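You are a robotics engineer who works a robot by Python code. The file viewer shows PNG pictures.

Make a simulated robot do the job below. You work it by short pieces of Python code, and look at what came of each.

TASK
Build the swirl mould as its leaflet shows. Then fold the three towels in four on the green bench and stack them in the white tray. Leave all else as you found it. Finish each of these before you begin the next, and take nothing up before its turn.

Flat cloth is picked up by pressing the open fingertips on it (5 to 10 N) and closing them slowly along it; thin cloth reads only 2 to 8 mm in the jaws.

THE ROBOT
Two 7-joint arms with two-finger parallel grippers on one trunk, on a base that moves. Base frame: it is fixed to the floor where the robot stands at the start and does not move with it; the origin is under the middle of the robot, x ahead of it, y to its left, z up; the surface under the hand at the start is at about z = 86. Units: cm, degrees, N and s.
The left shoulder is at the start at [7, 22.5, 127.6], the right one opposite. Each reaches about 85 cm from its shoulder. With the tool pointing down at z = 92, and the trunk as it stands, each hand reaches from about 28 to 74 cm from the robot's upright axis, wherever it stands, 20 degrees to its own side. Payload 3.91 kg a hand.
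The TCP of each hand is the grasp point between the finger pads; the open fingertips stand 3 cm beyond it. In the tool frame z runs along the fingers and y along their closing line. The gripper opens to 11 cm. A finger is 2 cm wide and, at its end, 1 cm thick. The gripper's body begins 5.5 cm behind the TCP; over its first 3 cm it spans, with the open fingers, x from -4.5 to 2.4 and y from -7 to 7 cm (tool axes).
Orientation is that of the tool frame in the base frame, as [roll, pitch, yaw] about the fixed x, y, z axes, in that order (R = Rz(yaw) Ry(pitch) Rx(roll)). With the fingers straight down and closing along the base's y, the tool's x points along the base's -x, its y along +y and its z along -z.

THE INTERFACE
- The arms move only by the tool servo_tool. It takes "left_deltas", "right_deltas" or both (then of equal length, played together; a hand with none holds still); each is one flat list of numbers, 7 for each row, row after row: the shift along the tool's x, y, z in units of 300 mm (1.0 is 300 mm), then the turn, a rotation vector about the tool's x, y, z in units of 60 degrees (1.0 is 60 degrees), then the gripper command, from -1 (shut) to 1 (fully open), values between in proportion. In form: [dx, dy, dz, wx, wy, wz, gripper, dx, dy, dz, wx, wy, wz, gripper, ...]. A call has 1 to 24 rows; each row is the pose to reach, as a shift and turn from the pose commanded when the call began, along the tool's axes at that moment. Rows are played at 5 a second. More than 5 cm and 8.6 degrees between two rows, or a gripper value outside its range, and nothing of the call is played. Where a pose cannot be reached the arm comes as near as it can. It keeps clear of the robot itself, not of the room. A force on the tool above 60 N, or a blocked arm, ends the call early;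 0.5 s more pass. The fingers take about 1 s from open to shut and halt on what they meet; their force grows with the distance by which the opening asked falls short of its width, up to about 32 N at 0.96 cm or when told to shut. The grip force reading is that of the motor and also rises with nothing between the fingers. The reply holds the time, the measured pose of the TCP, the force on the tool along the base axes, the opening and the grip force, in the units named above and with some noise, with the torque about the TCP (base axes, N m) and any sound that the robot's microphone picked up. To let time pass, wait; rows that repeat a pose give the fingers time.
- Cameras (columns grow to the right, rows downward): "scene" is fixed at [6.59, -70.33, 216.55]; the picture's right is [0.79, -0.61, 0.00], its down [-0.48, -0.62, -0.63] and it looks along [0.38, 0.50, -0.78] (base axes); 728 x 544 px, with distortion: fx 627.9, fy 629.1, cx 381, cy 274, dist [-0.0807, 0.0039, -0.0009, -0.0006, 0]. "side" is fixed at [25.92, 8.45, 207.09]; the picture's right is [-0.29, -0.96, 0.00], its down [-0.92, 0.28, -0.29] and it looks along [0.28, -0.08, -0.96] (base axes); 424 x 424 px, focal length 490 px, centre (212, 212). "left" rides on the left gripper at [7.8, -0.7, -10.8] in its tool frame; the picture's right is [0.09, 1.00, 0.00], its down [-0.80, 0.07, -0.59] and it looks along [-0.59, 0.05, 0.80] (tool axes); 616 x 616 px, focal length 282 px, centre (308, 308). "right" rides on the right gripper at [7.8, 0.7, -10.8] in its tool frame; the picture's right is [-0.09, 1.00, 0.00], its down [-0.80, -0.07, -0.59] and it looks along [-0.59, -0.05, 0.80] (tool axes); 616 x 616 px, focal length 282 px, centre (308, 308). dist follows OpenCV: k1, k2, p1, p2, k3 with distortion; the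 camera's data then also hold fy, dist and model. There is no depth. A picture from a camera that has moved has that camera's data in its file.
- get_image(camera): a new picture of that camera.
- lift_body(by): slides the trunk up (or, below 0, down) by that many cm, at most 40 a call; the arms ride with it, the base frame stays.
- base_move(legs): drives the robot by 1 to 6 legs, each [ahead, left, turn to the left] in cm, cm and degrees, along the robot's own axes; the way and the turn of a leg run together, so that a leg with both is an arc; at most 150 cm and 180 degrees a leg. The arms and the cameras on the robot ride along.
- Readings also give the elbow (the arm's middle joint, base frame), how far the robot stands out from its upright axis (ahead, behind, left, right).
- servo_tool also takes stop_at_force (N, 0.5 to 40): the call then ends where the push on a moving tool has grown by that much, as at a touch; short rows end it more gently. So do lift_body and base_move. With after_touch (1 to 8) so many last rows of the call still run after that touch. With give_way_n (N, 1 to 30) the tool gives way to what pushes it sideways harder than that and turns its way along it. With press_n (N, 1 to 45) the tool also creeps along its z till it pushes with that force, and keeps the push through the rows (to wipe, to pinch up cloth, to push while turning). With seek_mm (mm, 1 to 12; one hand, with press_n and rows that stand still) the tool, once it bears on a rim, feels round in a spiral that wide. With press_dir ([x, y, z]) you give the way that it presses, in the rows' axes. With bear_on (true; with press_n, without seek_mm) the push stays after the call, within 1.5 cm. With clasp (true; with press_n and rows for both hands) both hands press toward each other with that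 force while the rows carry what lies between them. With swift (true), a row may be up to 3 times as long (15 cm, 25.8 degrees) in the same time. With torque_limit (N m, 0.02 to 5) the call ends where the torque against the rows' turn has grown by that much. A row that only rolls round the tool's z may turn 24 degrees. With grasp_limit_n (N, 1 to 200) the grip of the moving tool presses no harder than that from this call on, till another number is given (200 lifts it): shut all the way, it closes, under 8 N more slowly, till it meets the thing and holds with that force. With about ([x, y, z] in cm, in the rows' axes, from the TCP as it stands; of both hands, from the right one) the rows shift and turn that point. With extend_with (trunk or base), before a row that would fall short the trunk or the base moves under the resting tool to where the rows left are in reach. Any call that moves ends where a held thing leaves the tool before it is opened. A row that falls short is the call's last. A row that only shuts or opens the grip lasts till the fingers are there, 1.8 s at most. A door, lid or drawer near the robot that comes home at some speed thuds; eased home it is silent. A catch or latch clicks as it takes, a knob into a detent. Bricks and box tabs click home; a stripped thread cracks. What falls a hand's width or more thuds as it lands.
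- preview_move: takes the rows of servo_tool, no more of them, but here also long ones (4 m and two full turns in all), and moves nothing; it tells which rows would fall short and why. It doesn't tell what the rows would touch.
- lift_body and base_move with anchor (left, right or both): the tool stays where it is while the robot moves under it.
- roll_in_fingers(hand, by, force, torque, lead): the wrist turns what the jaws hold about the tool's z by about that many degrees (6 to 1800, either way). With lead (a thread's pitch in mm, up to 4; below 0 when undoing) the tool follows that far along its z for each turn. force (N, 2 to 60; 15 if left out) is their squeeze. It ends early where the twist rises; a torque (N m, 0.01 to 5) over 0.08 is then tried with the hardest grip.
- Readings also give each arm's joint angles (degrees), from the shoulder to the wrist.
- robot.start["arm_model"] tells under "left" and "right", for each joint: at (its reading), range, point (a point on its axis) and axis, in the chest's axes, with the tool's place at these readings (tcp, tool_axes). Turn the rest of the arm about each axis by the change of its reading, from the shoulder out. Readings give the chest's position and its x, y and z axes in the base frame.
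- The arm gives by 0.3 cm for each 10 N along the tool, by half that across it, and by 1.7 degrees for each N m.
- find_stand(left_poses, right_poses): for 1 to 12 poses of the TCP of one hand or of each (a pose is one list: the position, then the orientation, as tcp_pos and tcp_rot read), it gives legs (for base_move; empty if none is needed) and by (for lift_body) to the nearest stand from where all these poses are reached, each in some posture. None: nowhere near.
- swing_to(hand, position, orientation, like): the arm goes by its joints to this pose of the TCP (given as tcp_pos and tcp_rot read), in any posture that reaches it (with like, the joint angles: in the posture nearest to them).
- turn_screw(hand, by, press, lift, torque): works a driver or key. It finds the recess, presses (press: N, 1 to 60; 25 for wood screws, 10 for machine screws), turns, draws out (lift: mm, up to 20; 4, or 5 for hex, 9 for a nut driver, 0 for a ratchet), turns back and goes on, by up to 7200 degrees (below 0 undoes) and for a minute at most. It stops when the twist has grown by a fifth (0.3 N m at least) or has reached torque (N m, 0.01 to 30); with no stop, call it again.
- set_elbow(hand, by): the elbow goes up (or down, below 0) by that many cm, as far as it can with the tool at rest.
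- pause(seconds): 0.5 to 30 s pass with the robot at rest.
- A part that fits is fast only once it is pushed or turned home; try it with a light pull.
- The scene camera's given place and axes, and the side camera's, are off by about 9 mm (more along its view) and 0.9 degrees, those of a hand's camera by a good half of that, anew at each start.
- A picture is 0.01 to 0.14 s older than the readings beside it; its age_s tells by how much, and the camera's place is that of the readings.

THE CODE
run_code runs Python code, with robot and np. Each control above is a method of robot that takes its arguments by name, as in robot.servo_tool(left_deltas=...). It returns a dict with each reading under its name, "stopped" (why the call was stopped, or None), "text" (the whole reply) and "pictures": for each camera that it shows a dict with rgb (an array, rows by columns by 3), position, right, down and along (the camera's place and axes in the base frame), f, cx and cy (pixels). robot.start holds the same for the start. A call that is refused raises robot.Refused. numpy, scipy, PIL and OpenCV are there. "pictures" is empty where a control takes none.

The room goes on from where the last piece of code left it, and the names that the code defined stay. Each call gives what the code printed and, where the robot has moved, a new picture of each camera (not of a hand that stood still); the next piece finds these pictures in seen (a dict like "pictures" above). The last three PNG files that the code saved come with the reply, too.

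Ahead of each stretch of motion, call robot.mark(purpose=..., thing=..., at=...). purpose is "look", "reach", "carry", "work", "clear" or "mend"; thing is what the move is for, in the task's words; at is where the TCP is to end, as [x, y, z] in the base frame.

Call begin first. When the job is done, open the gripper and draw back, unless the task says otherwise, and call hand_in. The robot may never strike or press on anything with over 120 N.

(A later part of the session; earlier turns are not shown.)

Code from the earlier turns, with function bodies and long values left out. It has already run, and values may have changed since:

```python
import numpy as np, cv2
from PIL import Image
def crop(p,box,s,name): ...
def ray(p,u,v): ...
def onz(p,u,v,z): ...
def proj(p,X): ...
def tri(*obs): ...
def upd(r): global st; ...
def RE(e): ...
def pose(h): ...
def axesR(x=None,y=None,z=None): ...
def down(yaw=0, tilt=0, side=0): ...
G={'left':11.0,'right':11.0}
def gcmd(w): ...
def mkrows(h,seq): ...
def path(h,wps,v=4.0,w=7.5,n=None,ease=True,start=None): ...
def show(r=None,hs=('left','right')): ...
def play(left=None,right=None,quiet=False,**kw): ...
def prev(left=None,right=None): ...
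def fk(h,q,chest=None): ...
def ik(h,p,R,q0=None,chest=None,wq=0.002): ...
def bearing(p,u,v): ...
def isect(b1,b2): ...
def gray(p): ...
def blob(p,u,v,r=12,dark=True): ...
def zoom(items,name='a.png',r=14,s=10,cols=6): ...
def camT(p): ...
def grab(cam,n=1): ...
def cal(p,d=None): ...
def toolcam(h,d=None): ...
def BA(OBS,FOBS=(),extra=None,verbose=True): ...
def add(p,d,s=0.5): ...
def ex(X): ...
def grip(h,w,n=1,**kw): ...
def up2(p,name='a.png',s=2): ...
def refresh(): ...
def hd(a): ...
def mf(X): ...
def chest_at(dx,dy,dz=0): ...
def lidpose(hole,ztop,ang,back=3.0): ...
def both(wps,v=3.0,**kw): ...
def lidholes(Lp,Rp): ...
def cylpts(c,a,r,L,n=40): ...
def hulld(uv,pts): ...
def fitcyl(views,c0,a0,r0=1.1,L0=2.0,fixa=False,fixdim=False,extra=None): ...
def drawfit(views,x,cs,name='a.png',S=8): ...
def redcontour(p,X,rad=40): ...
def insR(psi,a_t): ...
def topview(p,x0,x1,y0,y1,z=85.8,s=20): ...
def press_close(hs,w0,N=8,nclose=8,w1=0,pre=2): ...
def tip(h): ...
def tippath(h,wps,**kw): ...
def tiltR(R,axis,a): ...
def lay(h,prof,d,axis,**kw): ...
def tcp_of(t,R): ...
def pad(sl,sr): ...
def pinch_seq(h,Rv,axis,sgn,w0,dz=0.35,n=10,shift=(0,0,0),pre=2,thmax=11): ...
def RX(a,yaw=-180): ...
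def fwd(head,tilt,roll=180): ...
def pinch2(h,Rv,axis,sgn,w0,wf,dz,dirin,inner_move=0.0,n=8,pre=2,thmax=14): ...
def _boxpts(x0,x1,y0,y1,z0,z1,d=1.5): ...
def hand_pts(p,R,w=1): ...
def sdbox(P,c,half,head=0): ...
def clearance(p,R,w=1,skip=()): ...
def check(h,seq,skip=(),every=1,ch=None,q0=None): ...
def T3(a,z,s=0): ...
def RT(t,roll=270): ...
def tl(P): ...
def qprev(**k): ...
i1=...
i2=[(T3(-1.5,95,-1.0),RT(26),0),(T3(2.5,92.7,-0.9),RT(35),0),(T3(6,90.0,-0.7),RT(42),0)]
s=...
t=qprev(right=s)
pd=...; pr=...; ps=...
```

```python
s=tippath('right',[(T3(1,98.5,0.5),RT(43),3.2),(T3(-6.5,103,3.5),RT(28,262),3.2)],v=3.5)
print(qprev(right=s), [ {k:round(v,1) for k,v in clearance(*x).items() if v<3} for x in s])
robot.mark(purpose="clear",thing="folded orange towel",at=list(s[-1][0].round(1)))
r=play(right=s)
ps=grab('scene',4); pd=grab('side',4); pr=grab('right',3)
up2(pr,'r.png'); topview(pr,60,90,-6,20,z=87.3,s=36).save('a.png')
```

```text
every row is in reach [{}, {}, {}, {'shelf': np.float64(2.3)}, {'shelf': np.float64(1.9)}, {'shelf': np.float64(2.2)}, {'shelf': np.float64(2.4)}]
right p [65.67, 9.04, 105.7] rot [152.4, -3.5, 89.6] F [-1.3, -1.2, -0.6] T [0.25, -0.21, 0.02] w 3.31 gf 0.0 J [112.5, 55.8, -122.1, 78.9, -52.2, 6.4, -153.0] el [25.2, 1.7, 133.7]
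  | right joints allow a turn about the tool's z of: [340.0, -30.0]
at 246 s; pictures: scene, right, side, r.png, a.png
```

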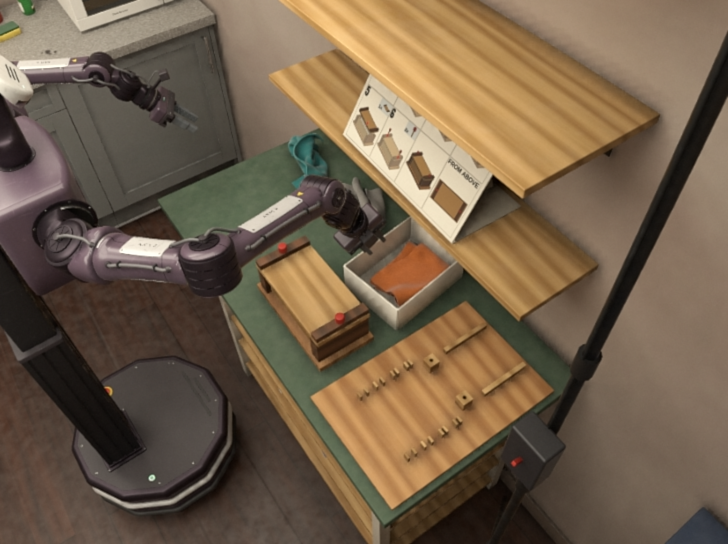

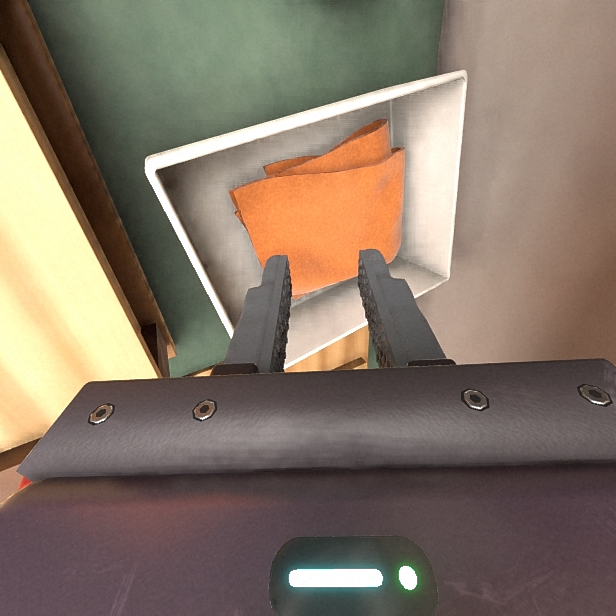

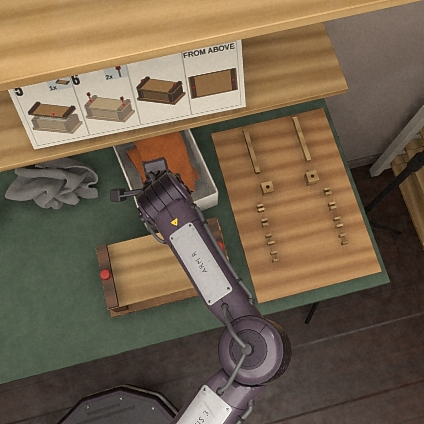

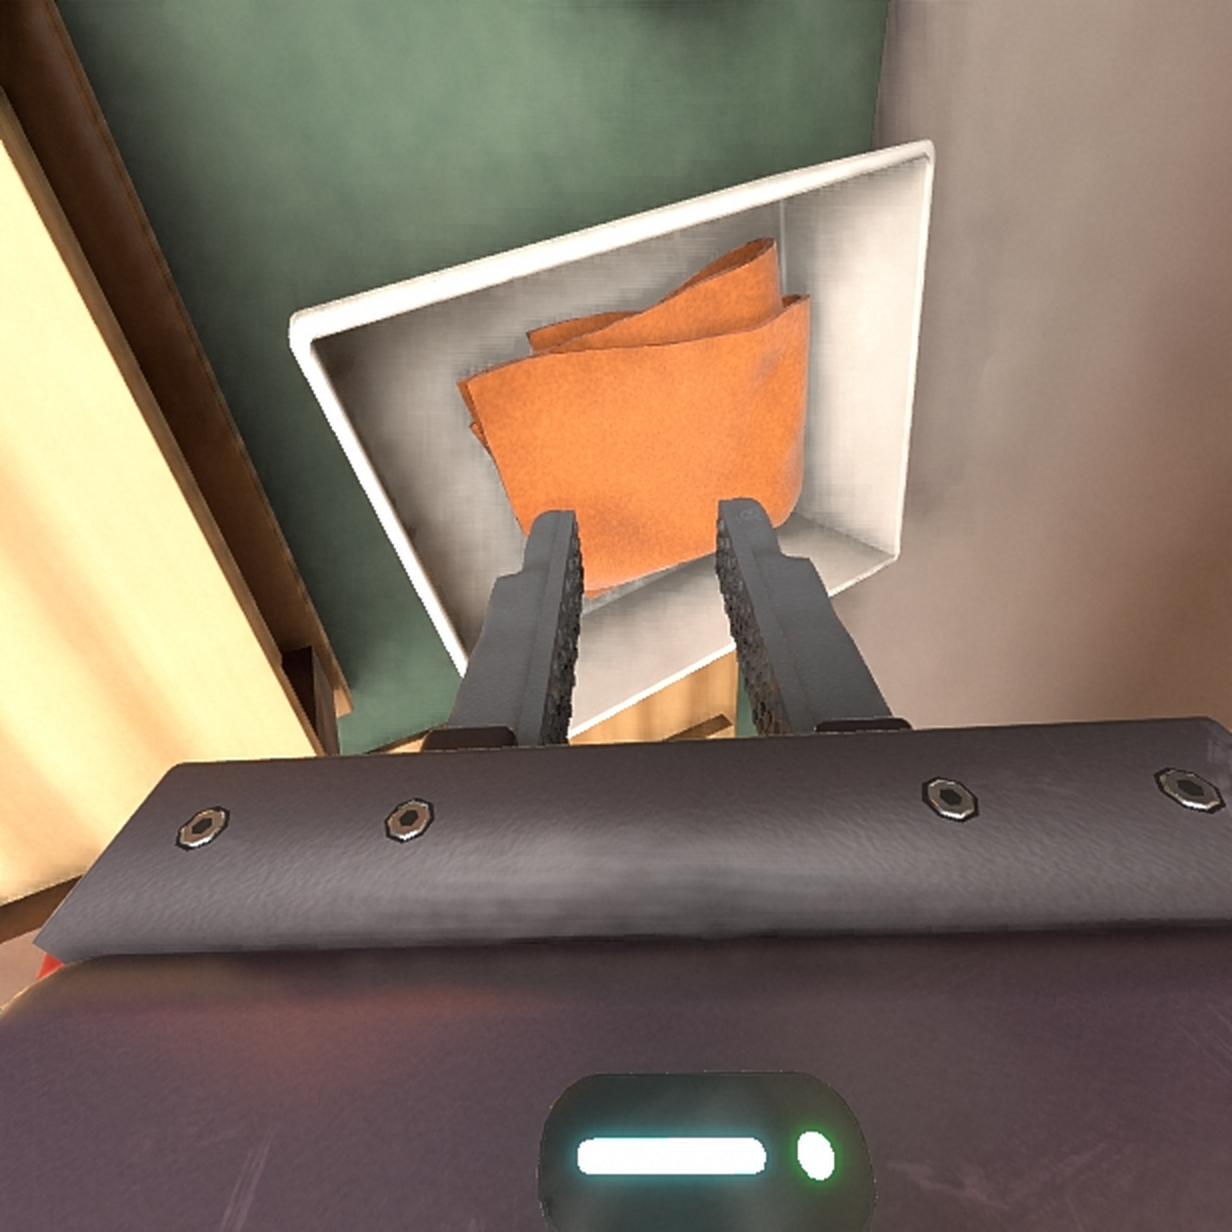

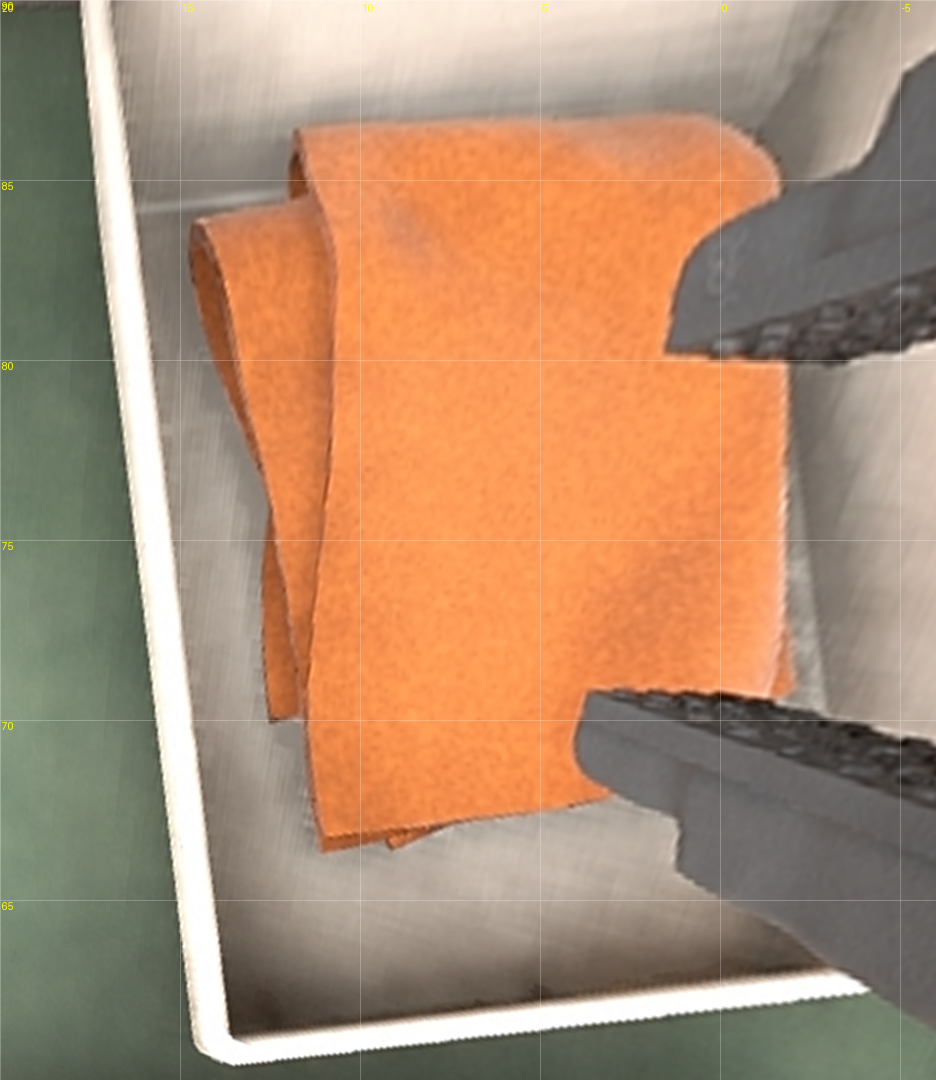

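```python
s=tippath('right',[((65.5,18,104),fwd(4,36,225),3.5),((65,28,101),fwd(12,48,180),4)],v=4,w=8)
print(qprev(right=s), [ {k:round(v,1) for k,v in clearance(*x).items() if v<3} for x in s])
robot.mark(purpose="reach",thing="grey towel",at=[70,26,91])
r=play(right=s)
ps=grab('scene',4); pd=grab('side',6); pr=grab('right',4); pl=grab('left',3)
up2(pr,'r.png'); crop(pd,(0,145,110,220),10,'d.png')
```

```text
every row is in reach [{'shelf': np.float64(2.5)}, {'shelf': np.float64(2.8)}, {}, {}, {}, {}, {}, {}, {}, {}, {}, {}]
right p [62.88, 27.53, 103.01] rot [-179.9, -48.2, 11.7] F [-1.6, -1.7, 0.3] T [0.09, -0.23, 0.28] w 4.02 gf 0.0 J [94.0, 57.6, -107.4, 106.7, -33.1, -27.7, -65.4] el [25.6, 1.2, 128.3]
  | right joints allow a turn about the tool's z of: [340.0, -120.0]
at 249 s; pictures: scene, right, side, r.png, d.png
```

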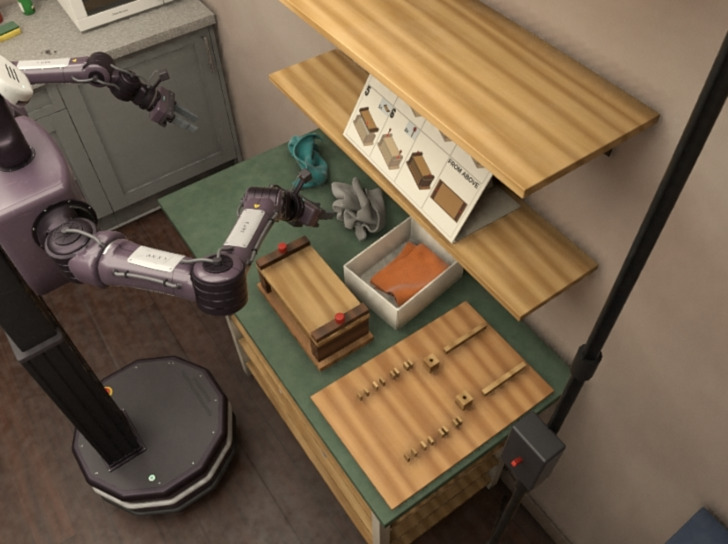

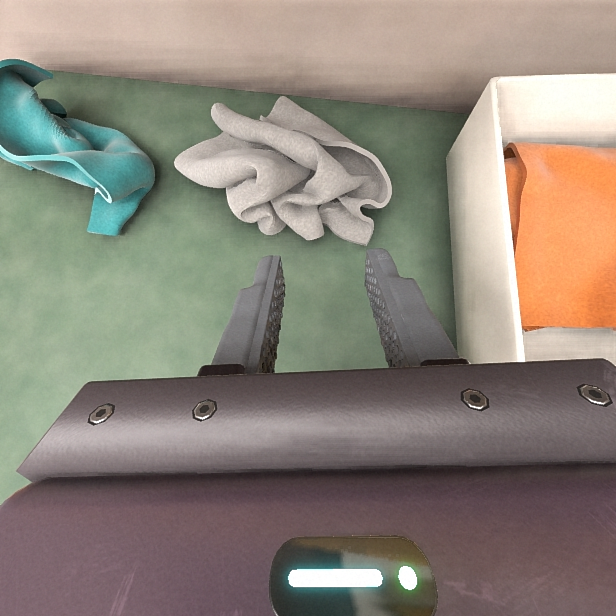

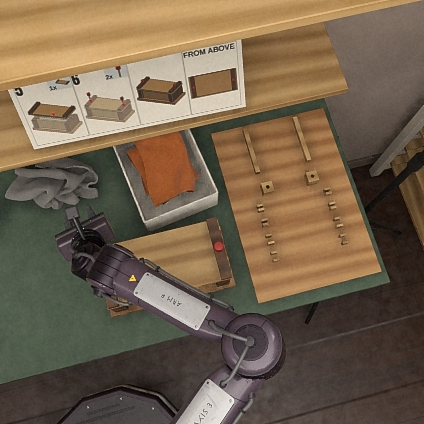

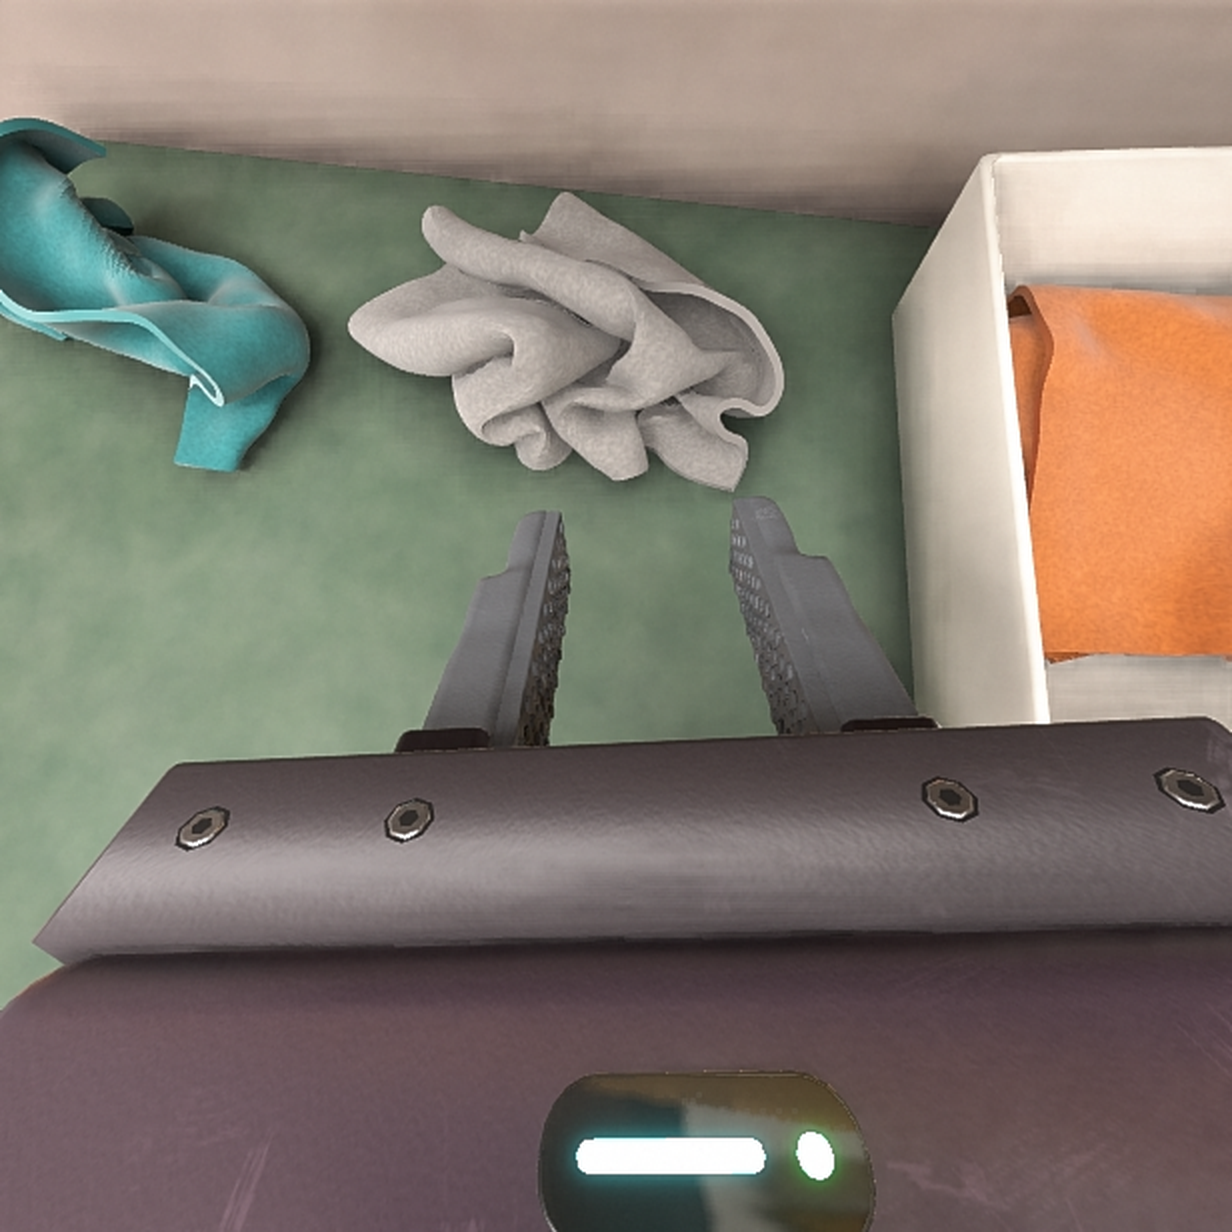

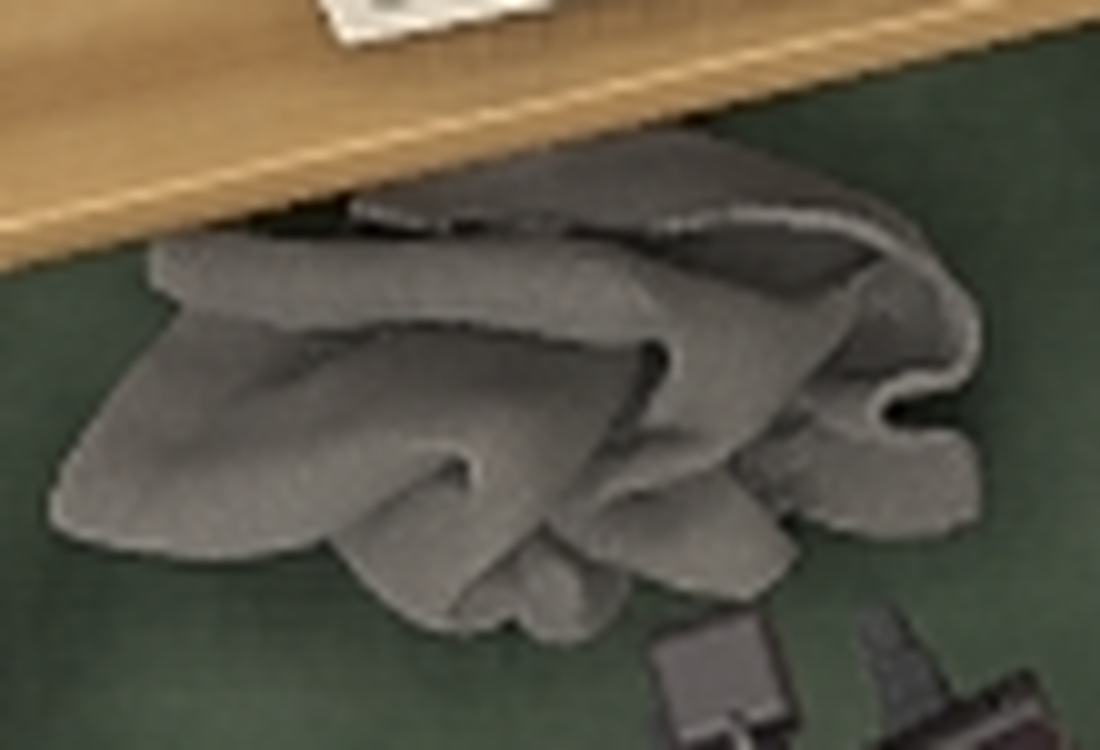

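```python
pr=grab('right',10); ps=grab('scene',10); pd=grab('side',10)
PR_g1=pr
def enh(p,box,s,name,lo=None,hi=None):
    a=p['rgb'][box[1]:box[3],box[0]:box[2]].astype(float)
    lo=np.percentile(a,1) if lo is None else lo; hi=np.percentile(a,99.7) if hi is None else hi
    a=np.clip((a-lo)/(hi-lo),0,1)*255
    im=cv2.resize(a.astype(np.uint8),None,fx=s,fy=s,interpolation=cv2.INTER_CUBIC)
    bl=cv2.GaussianBlur(im,(0,0),s*1.2); im=cv2.addWeighted(im,1.6,bl,-0.6,0)
    Image.fromarray(im).save(name)
enh(pr,(165,85,405,255),6,'r.png'); enh(ps,(322,170,394,246),14,'s.png'); enh(pl,(400,0,600,80),6,'l.png')
```

```text
at 249 s; pictures: r.png, s.png, l.png
```

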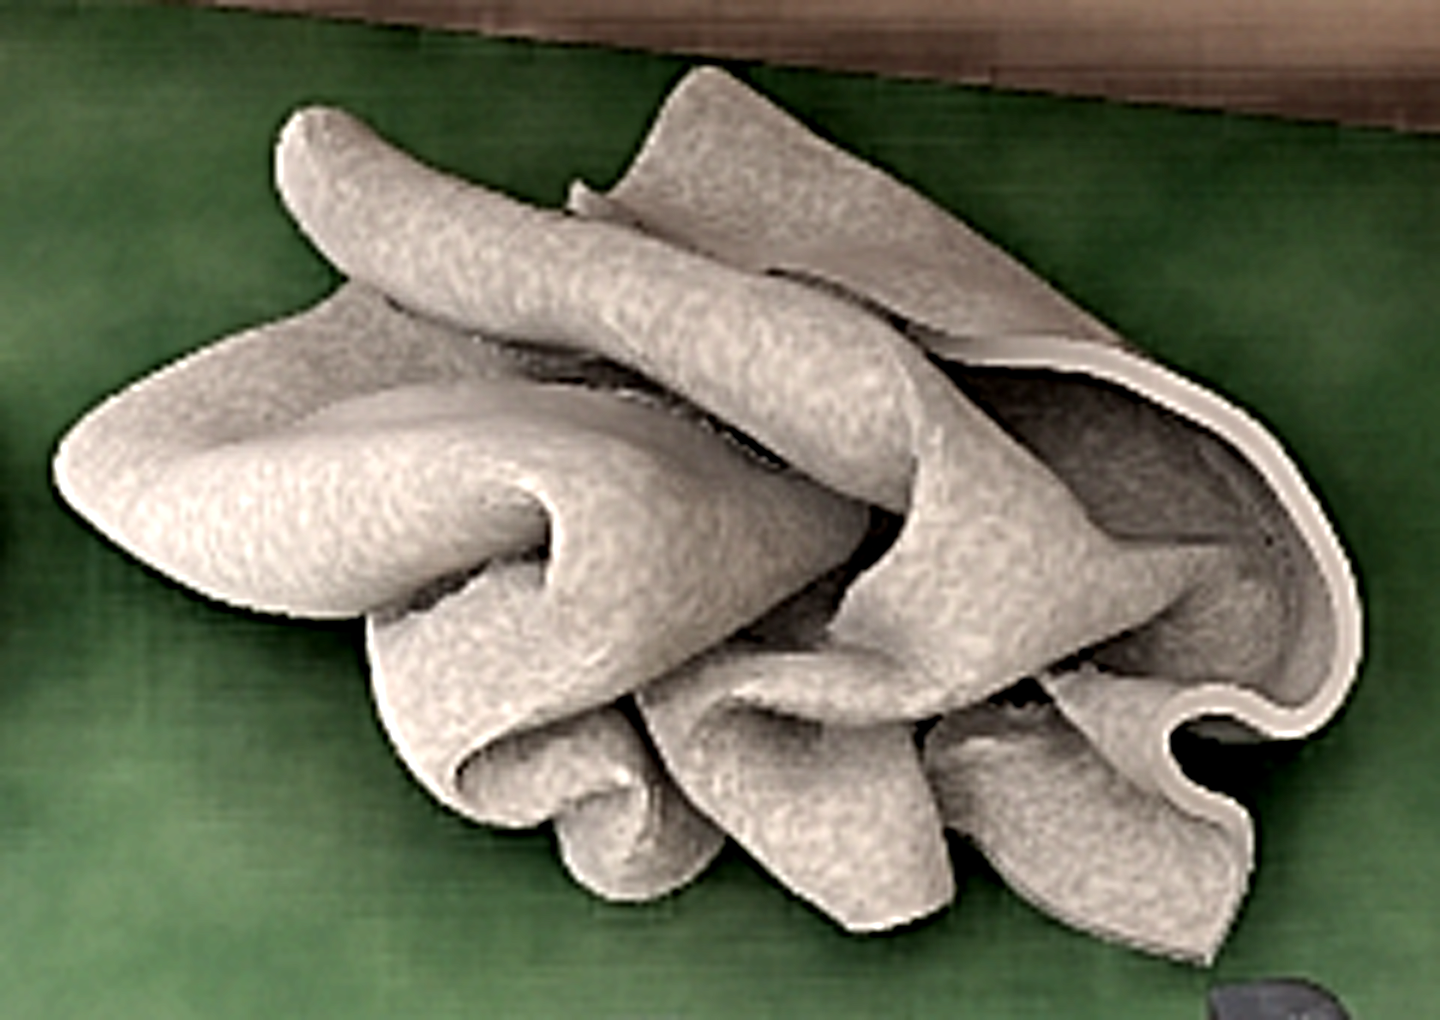

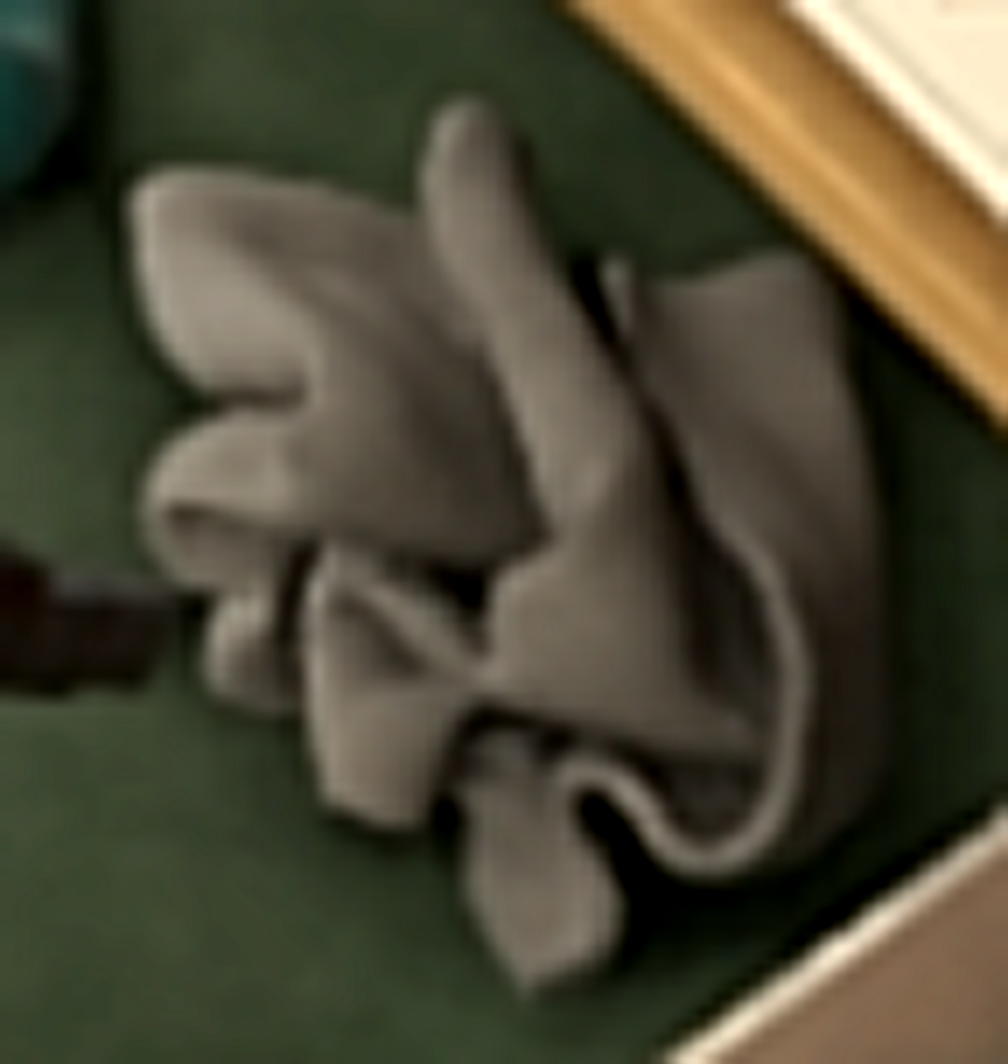

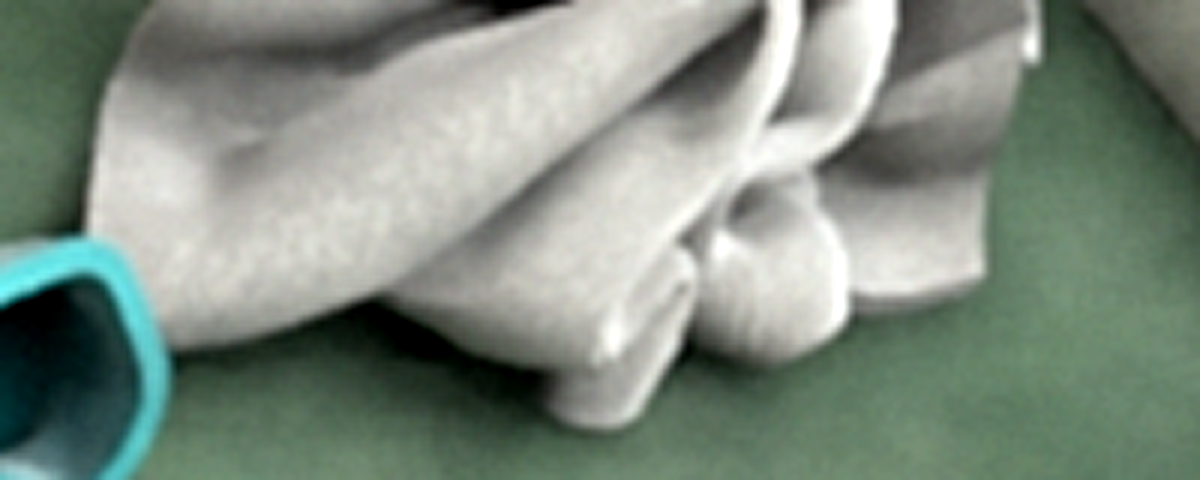

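```python
cs,cd,cr,cl=cal(ps),cal(pd),cal(pr),cal(pl)
Rr_=lambda u,v:(cr,165+u/6,85+v/6); S_=lambda u,v:(cs,322+u/14,170+v/14); D_=lambda u,v:(cd,u/10,145+v/10); L_=lambda u,v:(cl,400+u/6,v/6)
pts=[('A',(Rr_(1210,965),S_(530,990),D_(978,522),L_(986,275))),('h1',(Rr_(1245,830),S_(615,900),D_(965,440))),('h2',(Rr_(1170,740),S_(578,778),D_(878,410))),('h3',(Rr_(1290,725),S_(705,865),D_(945,382))),
('h4',(Rr_(1345,620),S_(785,770),D_(972,325))),('h5',(Rr_(1220,415),S_(785,610),D_(860,230))),('h6',(Rr_(1030,350),S_(715,520),D_(740,212))),('B',(Rr_(578,183),S_(615,262),D_(352,208))),('back',(Rr_(705,70),S_(805,255)))]
prevP=None;Ltot=0
for nm,o in pts:
    X,e=tri(*o); 
    if prevP is not None and nm!='back': Ltot+=np.linalg.norm(X-prevP)
    prevP=X; print(nm,X.round(1),e,round(Ltot,1))
for u,v in [(1100,945),(1020,895),(950,820),(1245,870)]: print(onz(*Rr_(u,v),86.5).round(1))
```

```text
A [73.2 24.8 86.5] [0.06, 0.08, 0.09, 0.04] 0
h1 [75.1 24.5 87.9] [0.11, 0.09, 0.14] 2.3
h2 [75.5 26.1 89.9] [0.14, 0.05, 0.15] 4.9
h3 [77.  24.3 88. ] [0.16, 0.19, 0.33] 7.9
h4 [77.9 23.5 90. ] [0.26, 0.79, 0.65] 10.2
h5 [80.1 25.8 91.5] [0.41, 0.42, 0.55] 13.7
h6 [81.  28.7 91.4] [0.52, 0.2, 0.69] 16.8
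B [85.2 37.9 89.3] [0.07, 0.04, 0.08] 27.2
back [89.1 36.4 88.3] [0.03, 0.03] 27.2
[73.3 26.7 86.5]
[74.1 28.3 86.5]
[75.4 29.7 86.5]
[75.1 24.4 86.5]
at 249 s; pictures: none, as the robot has not moved
```

```python
Rg=fwd(-3,25,180); zg=Rg.as_matrix()[:,2]
tg=np.array([75.3,25.8,86.8])
s=tippath('right',[((70,26.5,95),fwd(3,33,180),3.8),(tg-3.5*zg,Rg,3.6)],v=3.5)
print(qprev(right=s), [ {k:round(v,1) for k,v in clearance(*x).items() if v<3} for x in s], {k:round(v,1) for k,v in clearance(tcp_of(tg,Rg),Rg,3.6).items() if v<4})
r=play(right=s)
pr=grab('right',4); pl=grab('left',3)
up2(pr,'r.png'); topview(pr,69,83,18,34,z=86.5,s=60).save('a.png')
```

```text
every row is in reach [{}, {}, {}, {}, {}, {'shelf': np.float64(2.9)}] {'shelf': np.float64(2.9), 'trayL': np.float64(2.8), 'bench': np.float64(0.4)}
right p [72.59, 26.01, 92.73] rot [-180.0, -25.0, -3.0] F [-1.3, -0.7, 0.5] T [0.05, -0.1, 0.09] w 3.71 gf 0.0 J [86.1, 24.0, -107.1, 52.6, -51.8, -5.6, -56.5] el [36.1, 15.0, 125.2]
  | right joints allow a turn about the tool's z of: [360.0, -140.0]
at 251 s; pictures: scene, right, side, r.png, a.png
```

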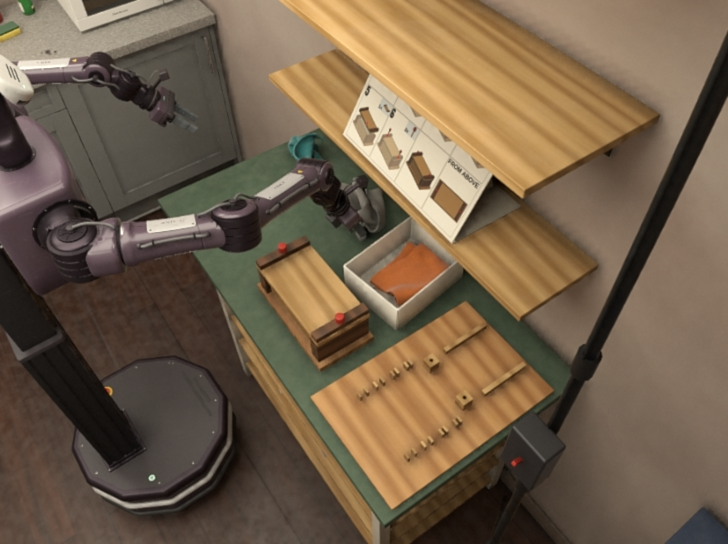

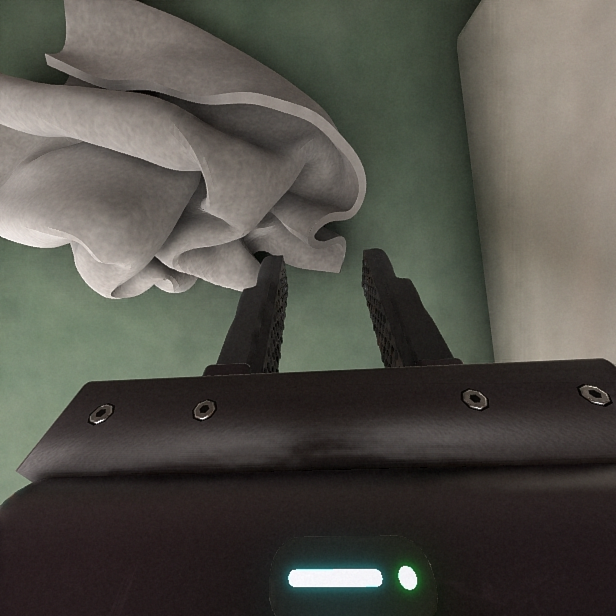

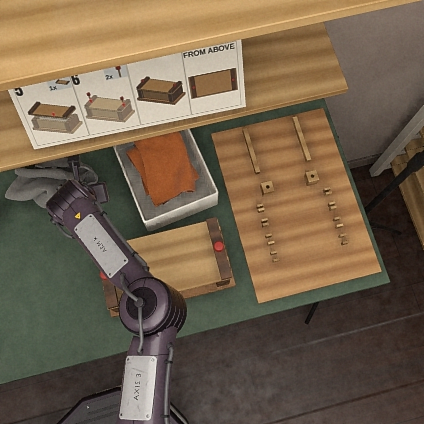

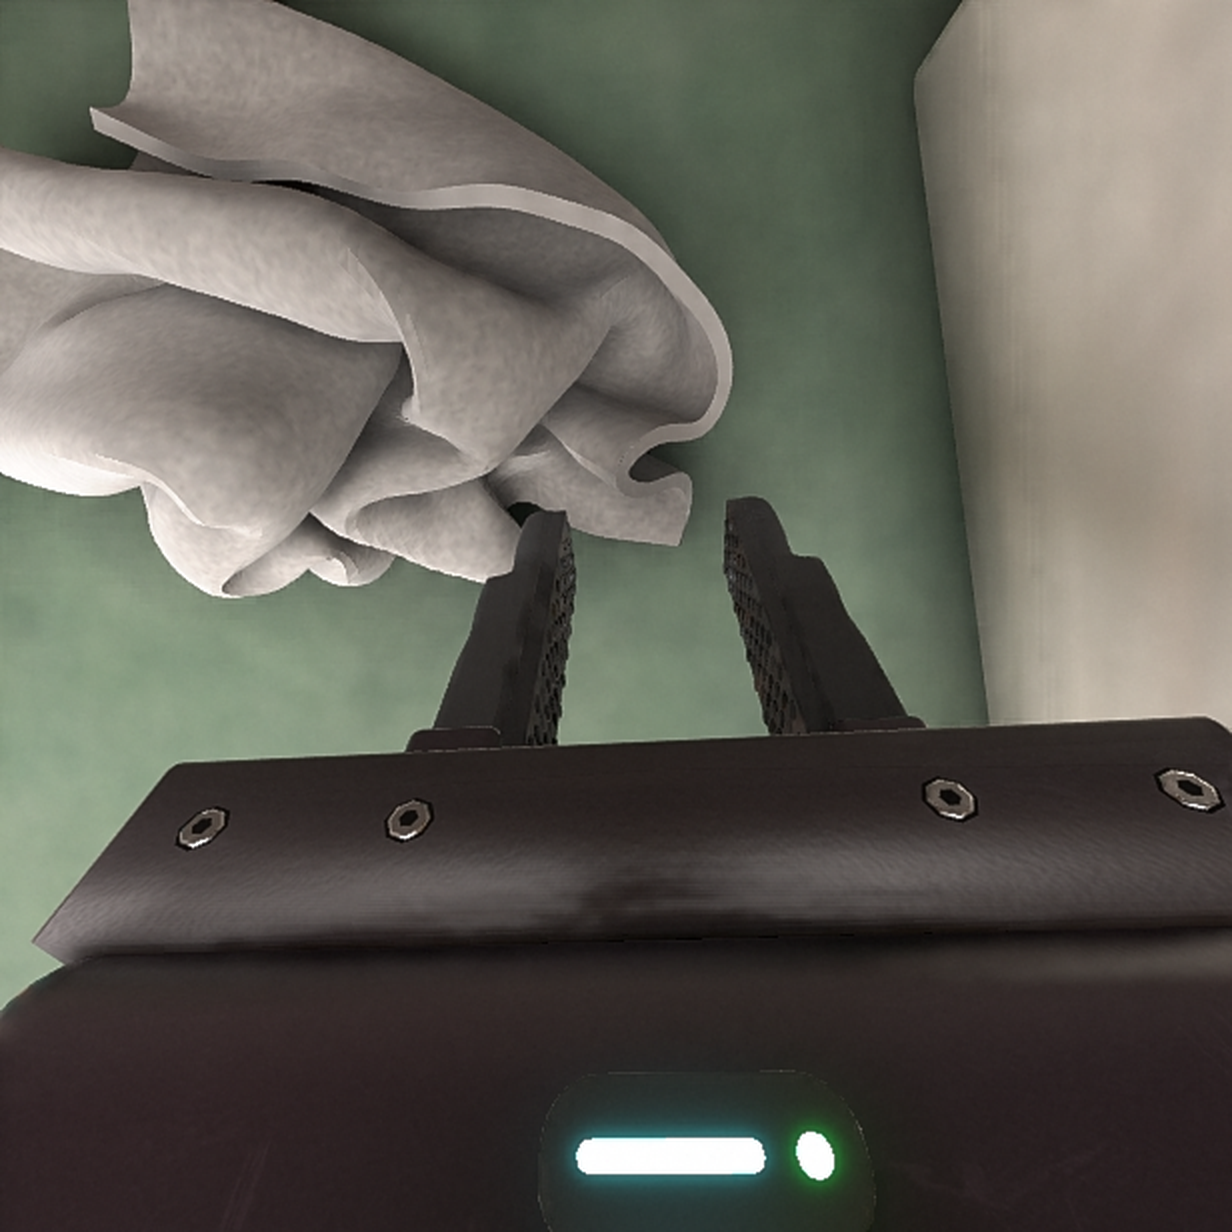

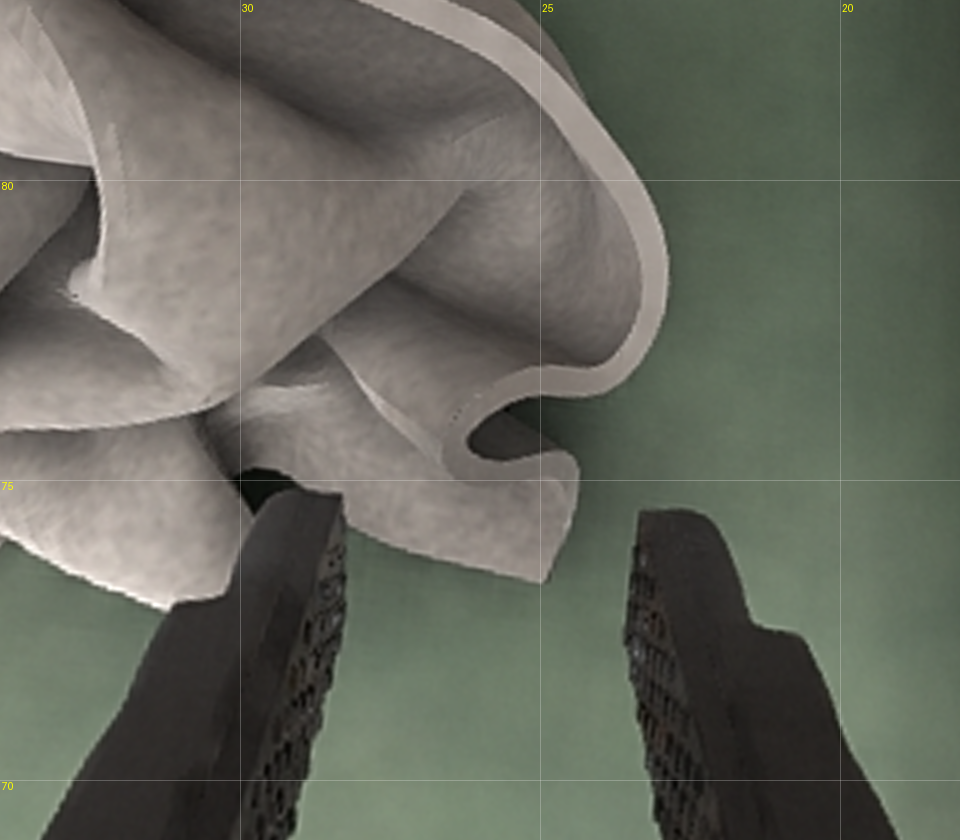

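```python
Rg=fwd(-9,29,180); zg=Rg.as_matrix()[:,2]
tg=np.array([75.1,25.75,87.15])
s=tippath('right',[(tg,Rg,3.2)],v=1.5)
r=play(right=s)
robot.mark(purpose="work",thing="grey towel, corner",at=list(tcp_of(tg,Rg).round(1)))
pdv=Rg.inv().apply([0,0,-1])
rows=[]
for w in [3.2,3.2]+list(np.linspace(3.2,0,8)[1:])+[0]: rows+=[0,0,0,0,0,0,gcmd(w)]
r=upd(robot.servo_tool(right_deltas=rows,press_n=7,press_dir=[float(x) for x in pdv])); G['right']=0; show(r,['right']); print(tip('right'))
pr=grab('right',4); crop(pr,(180,120,460,380),4.5,'r.png')
```

```text
right p [73.6, 25.94, 89.77] rot [179.8, -28.7, -8.9] F [-2.3, -0.9, 0.9] T [0.06, -0.11, 0.28] w 3.41 gf 0.0 J [82.0, 21.3, -107.2, 48.6, -47.2, -10.7, -52.3] el [36.3, 16.3, 123.1]
  | right joints allow a turn about the tool's z of: [360.0, -150.0]
right p [73.69, 26.16, 89.34] rot [-179.6, -29.3, -8.9] F [-1.7, 1.2, 7.0] T [0.23, -0.28, 0.07] w 0.62 gf 5.8 J [81.2, 21.1, -107.2, 48.2, -45.7, -10.8, -52.7] el [36.3, 16.4, 122.7]
  | left_mean force: [1.57, -1.03, 1.92]
  | right_mean force: [-1.72, 1.07, 6.42]
  | right joints allow a turn about the tool's z of: [360.0, -150.0]
[75.14 25.95 86.72]
at 261 s; pictures: scene, right, side, r.png
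```

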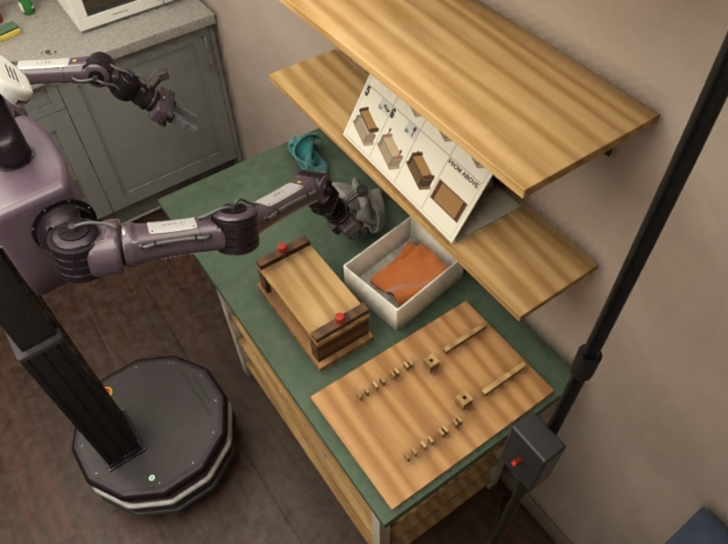

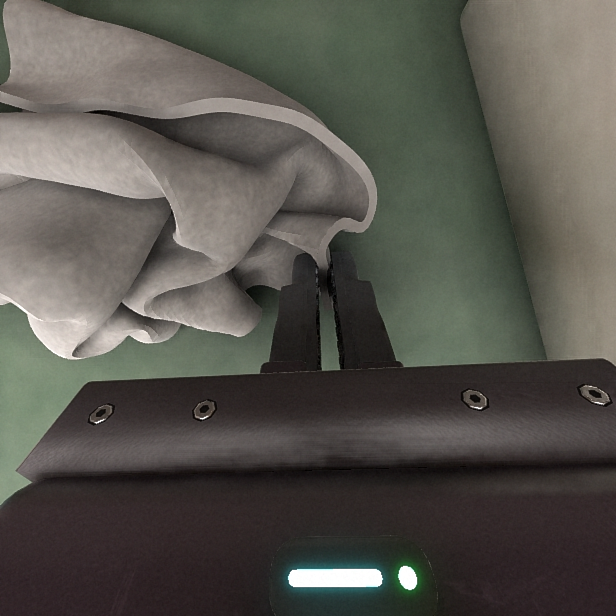

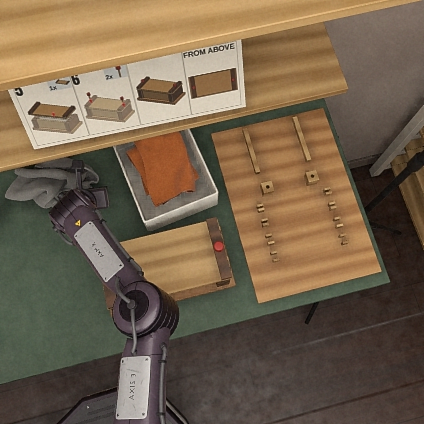

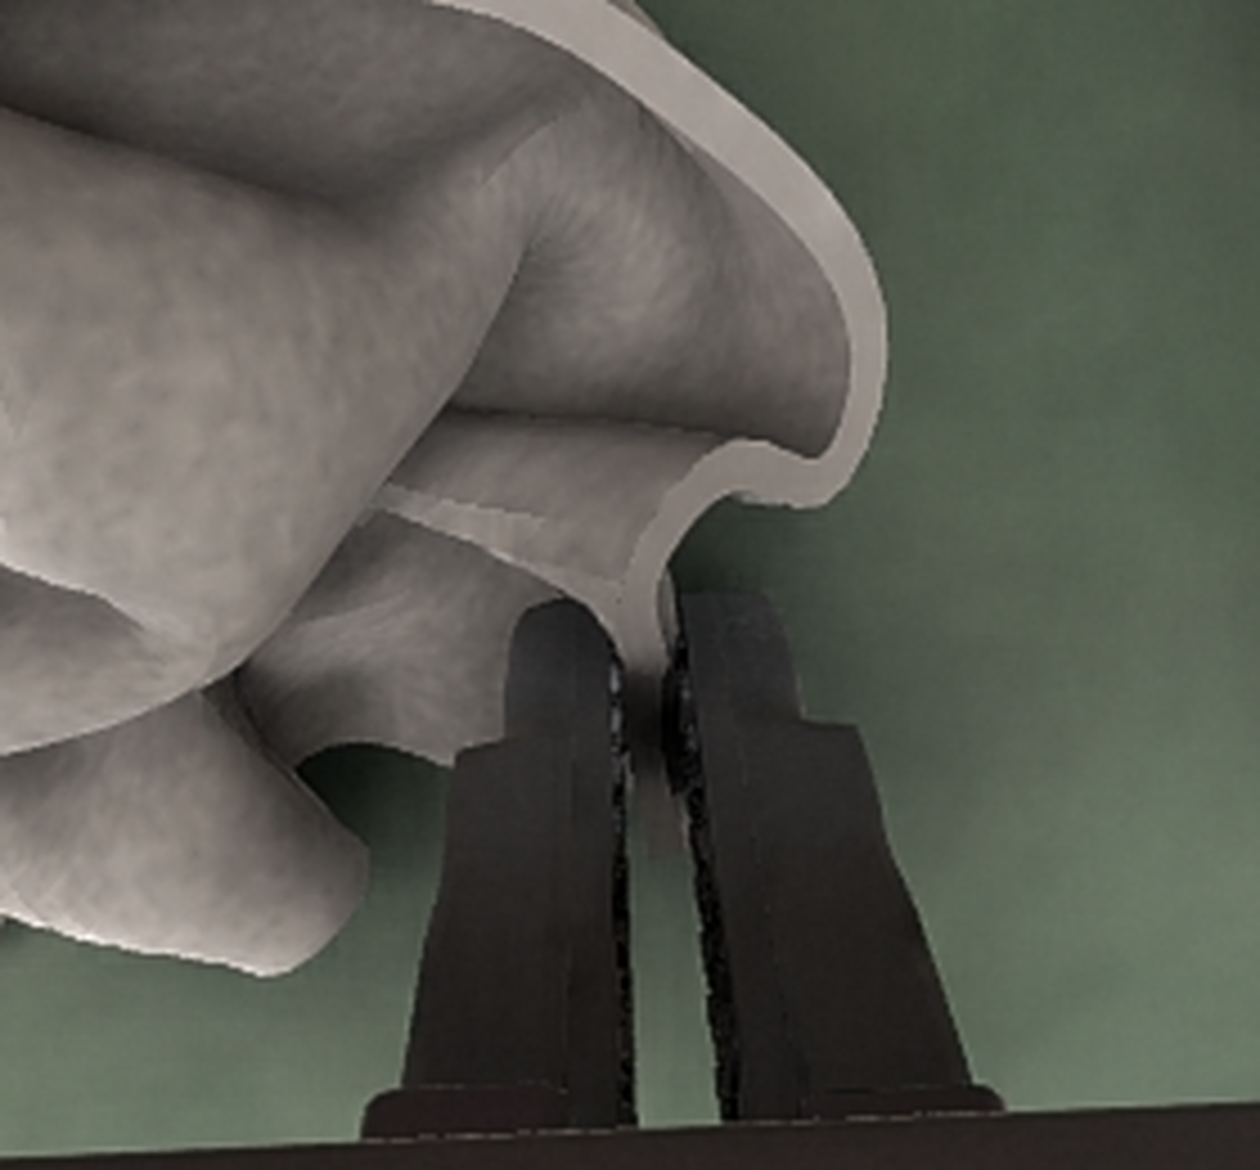

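```python
r=robot.get_image(camera='right'); print({k:r[k] for k in r if 'right' in k and ('width' in k or 'force' in k)})
sr=tippath('right',[((73,27,92),fwd(-6,32,180),0),((65,33,103),fwd(8,40,180),0),((58,39,118),fwd(25,55,180),0),((55,42,132.5),fwd(38,70,180),0)],v=3.6)
sl=tippath('left',[((51,74,104),fwd(-75,72,180),4)],n=10)
sl,sr=pad(sl,sr)
print(qprev(left=sl,right=sr))
q=check('right',sr,every=3); q=check('left',sl,every=5)
```

```text
{}
every row is in reach
0 [74.5 26.2 88.5] [('bench', np.float64(2.0)), ('trayL', np.float64(4.2))] q [  83.   23. -107.   52.  -46.  -12.  -52.] err 0.0 el [ 36.  16. 124.]
3 [69.7 29.3 96.8] [('shelf', np.float64(2.6)), ('leaflet', np.float64(4.7))] q [  92.   37. -105.   82.  -50.  -21.  -49.] err 0.0 el [ 33.   9. 128.]
6 [ 64.2  33.6 104.4] [('shelf', np.float64(6.3)), ('leaflet', np.float64(7.5))] q [  99.   45. -102.  103.  -53.  -25.  -48.] err 0.0 el [ 30.   6. 131.]
9 [ 59.9  37.3 112.9] [('shelf', np.float64(10.8)), ('leaflet', np.float64(13.8))] q [105.  53. -97. 118. -53. -24. -50.] err 0.0 el [ 27.   3. 133.]
12 [ 56.9  40.1 122.3] [('shelf', np.float64(13.2)), ('leaflet', np.float64(16.3))] q [111.  59. -91. 126. -50. -18. -54.] err 0.0 el [ 24.   1. 134.]
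15 [ 55.1  41.8 131.3] [('upshelf', np.float64(16.0)), ('leaflet', np.float64(18.0))] q [115.  63. -85. 126. -46. -10. -58.] err 0.0 el [ 22.   0. 134.]
16 [ 55.   42.  132.5] [('upshelf', np.float64(15.5)), ('leaflet', np.float64(18.1))] q [116.  63. -84. 126. -45.  -9. -58.] err 0.0 el [ 22.   0. 135.]
0 [ 53.6  76.9 103.8] [('bench', np.float64(17.1)), ('shelf', np.float64(24.2))] q [ 116.   91. -123.  121.  -38.   -2.  -93.] err 0.0 el [ 10. 101. 127.]
5 [ 52.   75.1 103.9] [('bench', np.float64(17.0)), ('shelf', np.float64(25.0))] q [ 112.   90. -129.  108.  -22.   33. -115.] err 0.0 el [ 10. 101. 127.]
10 [ 51.  74. 104.] [('bench', np.float64(17.0)), ('shelf', np.float64(24.6))] q [ 105.   82. -131.   96.   -8.   56. -120.] err 0.0 el [ 14. 100. 128.]
15 [ 51.  74. 104.] [('bench', np.float64(17.0)), ('shelf', np.float64(24.6))] q [ 105.   82. -131.   96.   -8.   56. -120.] err 0.0 el [ 14. 100. 128.]
16 [ 51.  74. 104.] [('bench', np.float64(17.0)), ('shelf', np.float64(24.6))] q [ 105.   82. -131.   96.   -8.   56. -120.] err 0.0 el [ 14. 100. 128.]
at 261 s; pictures: scene, side
```

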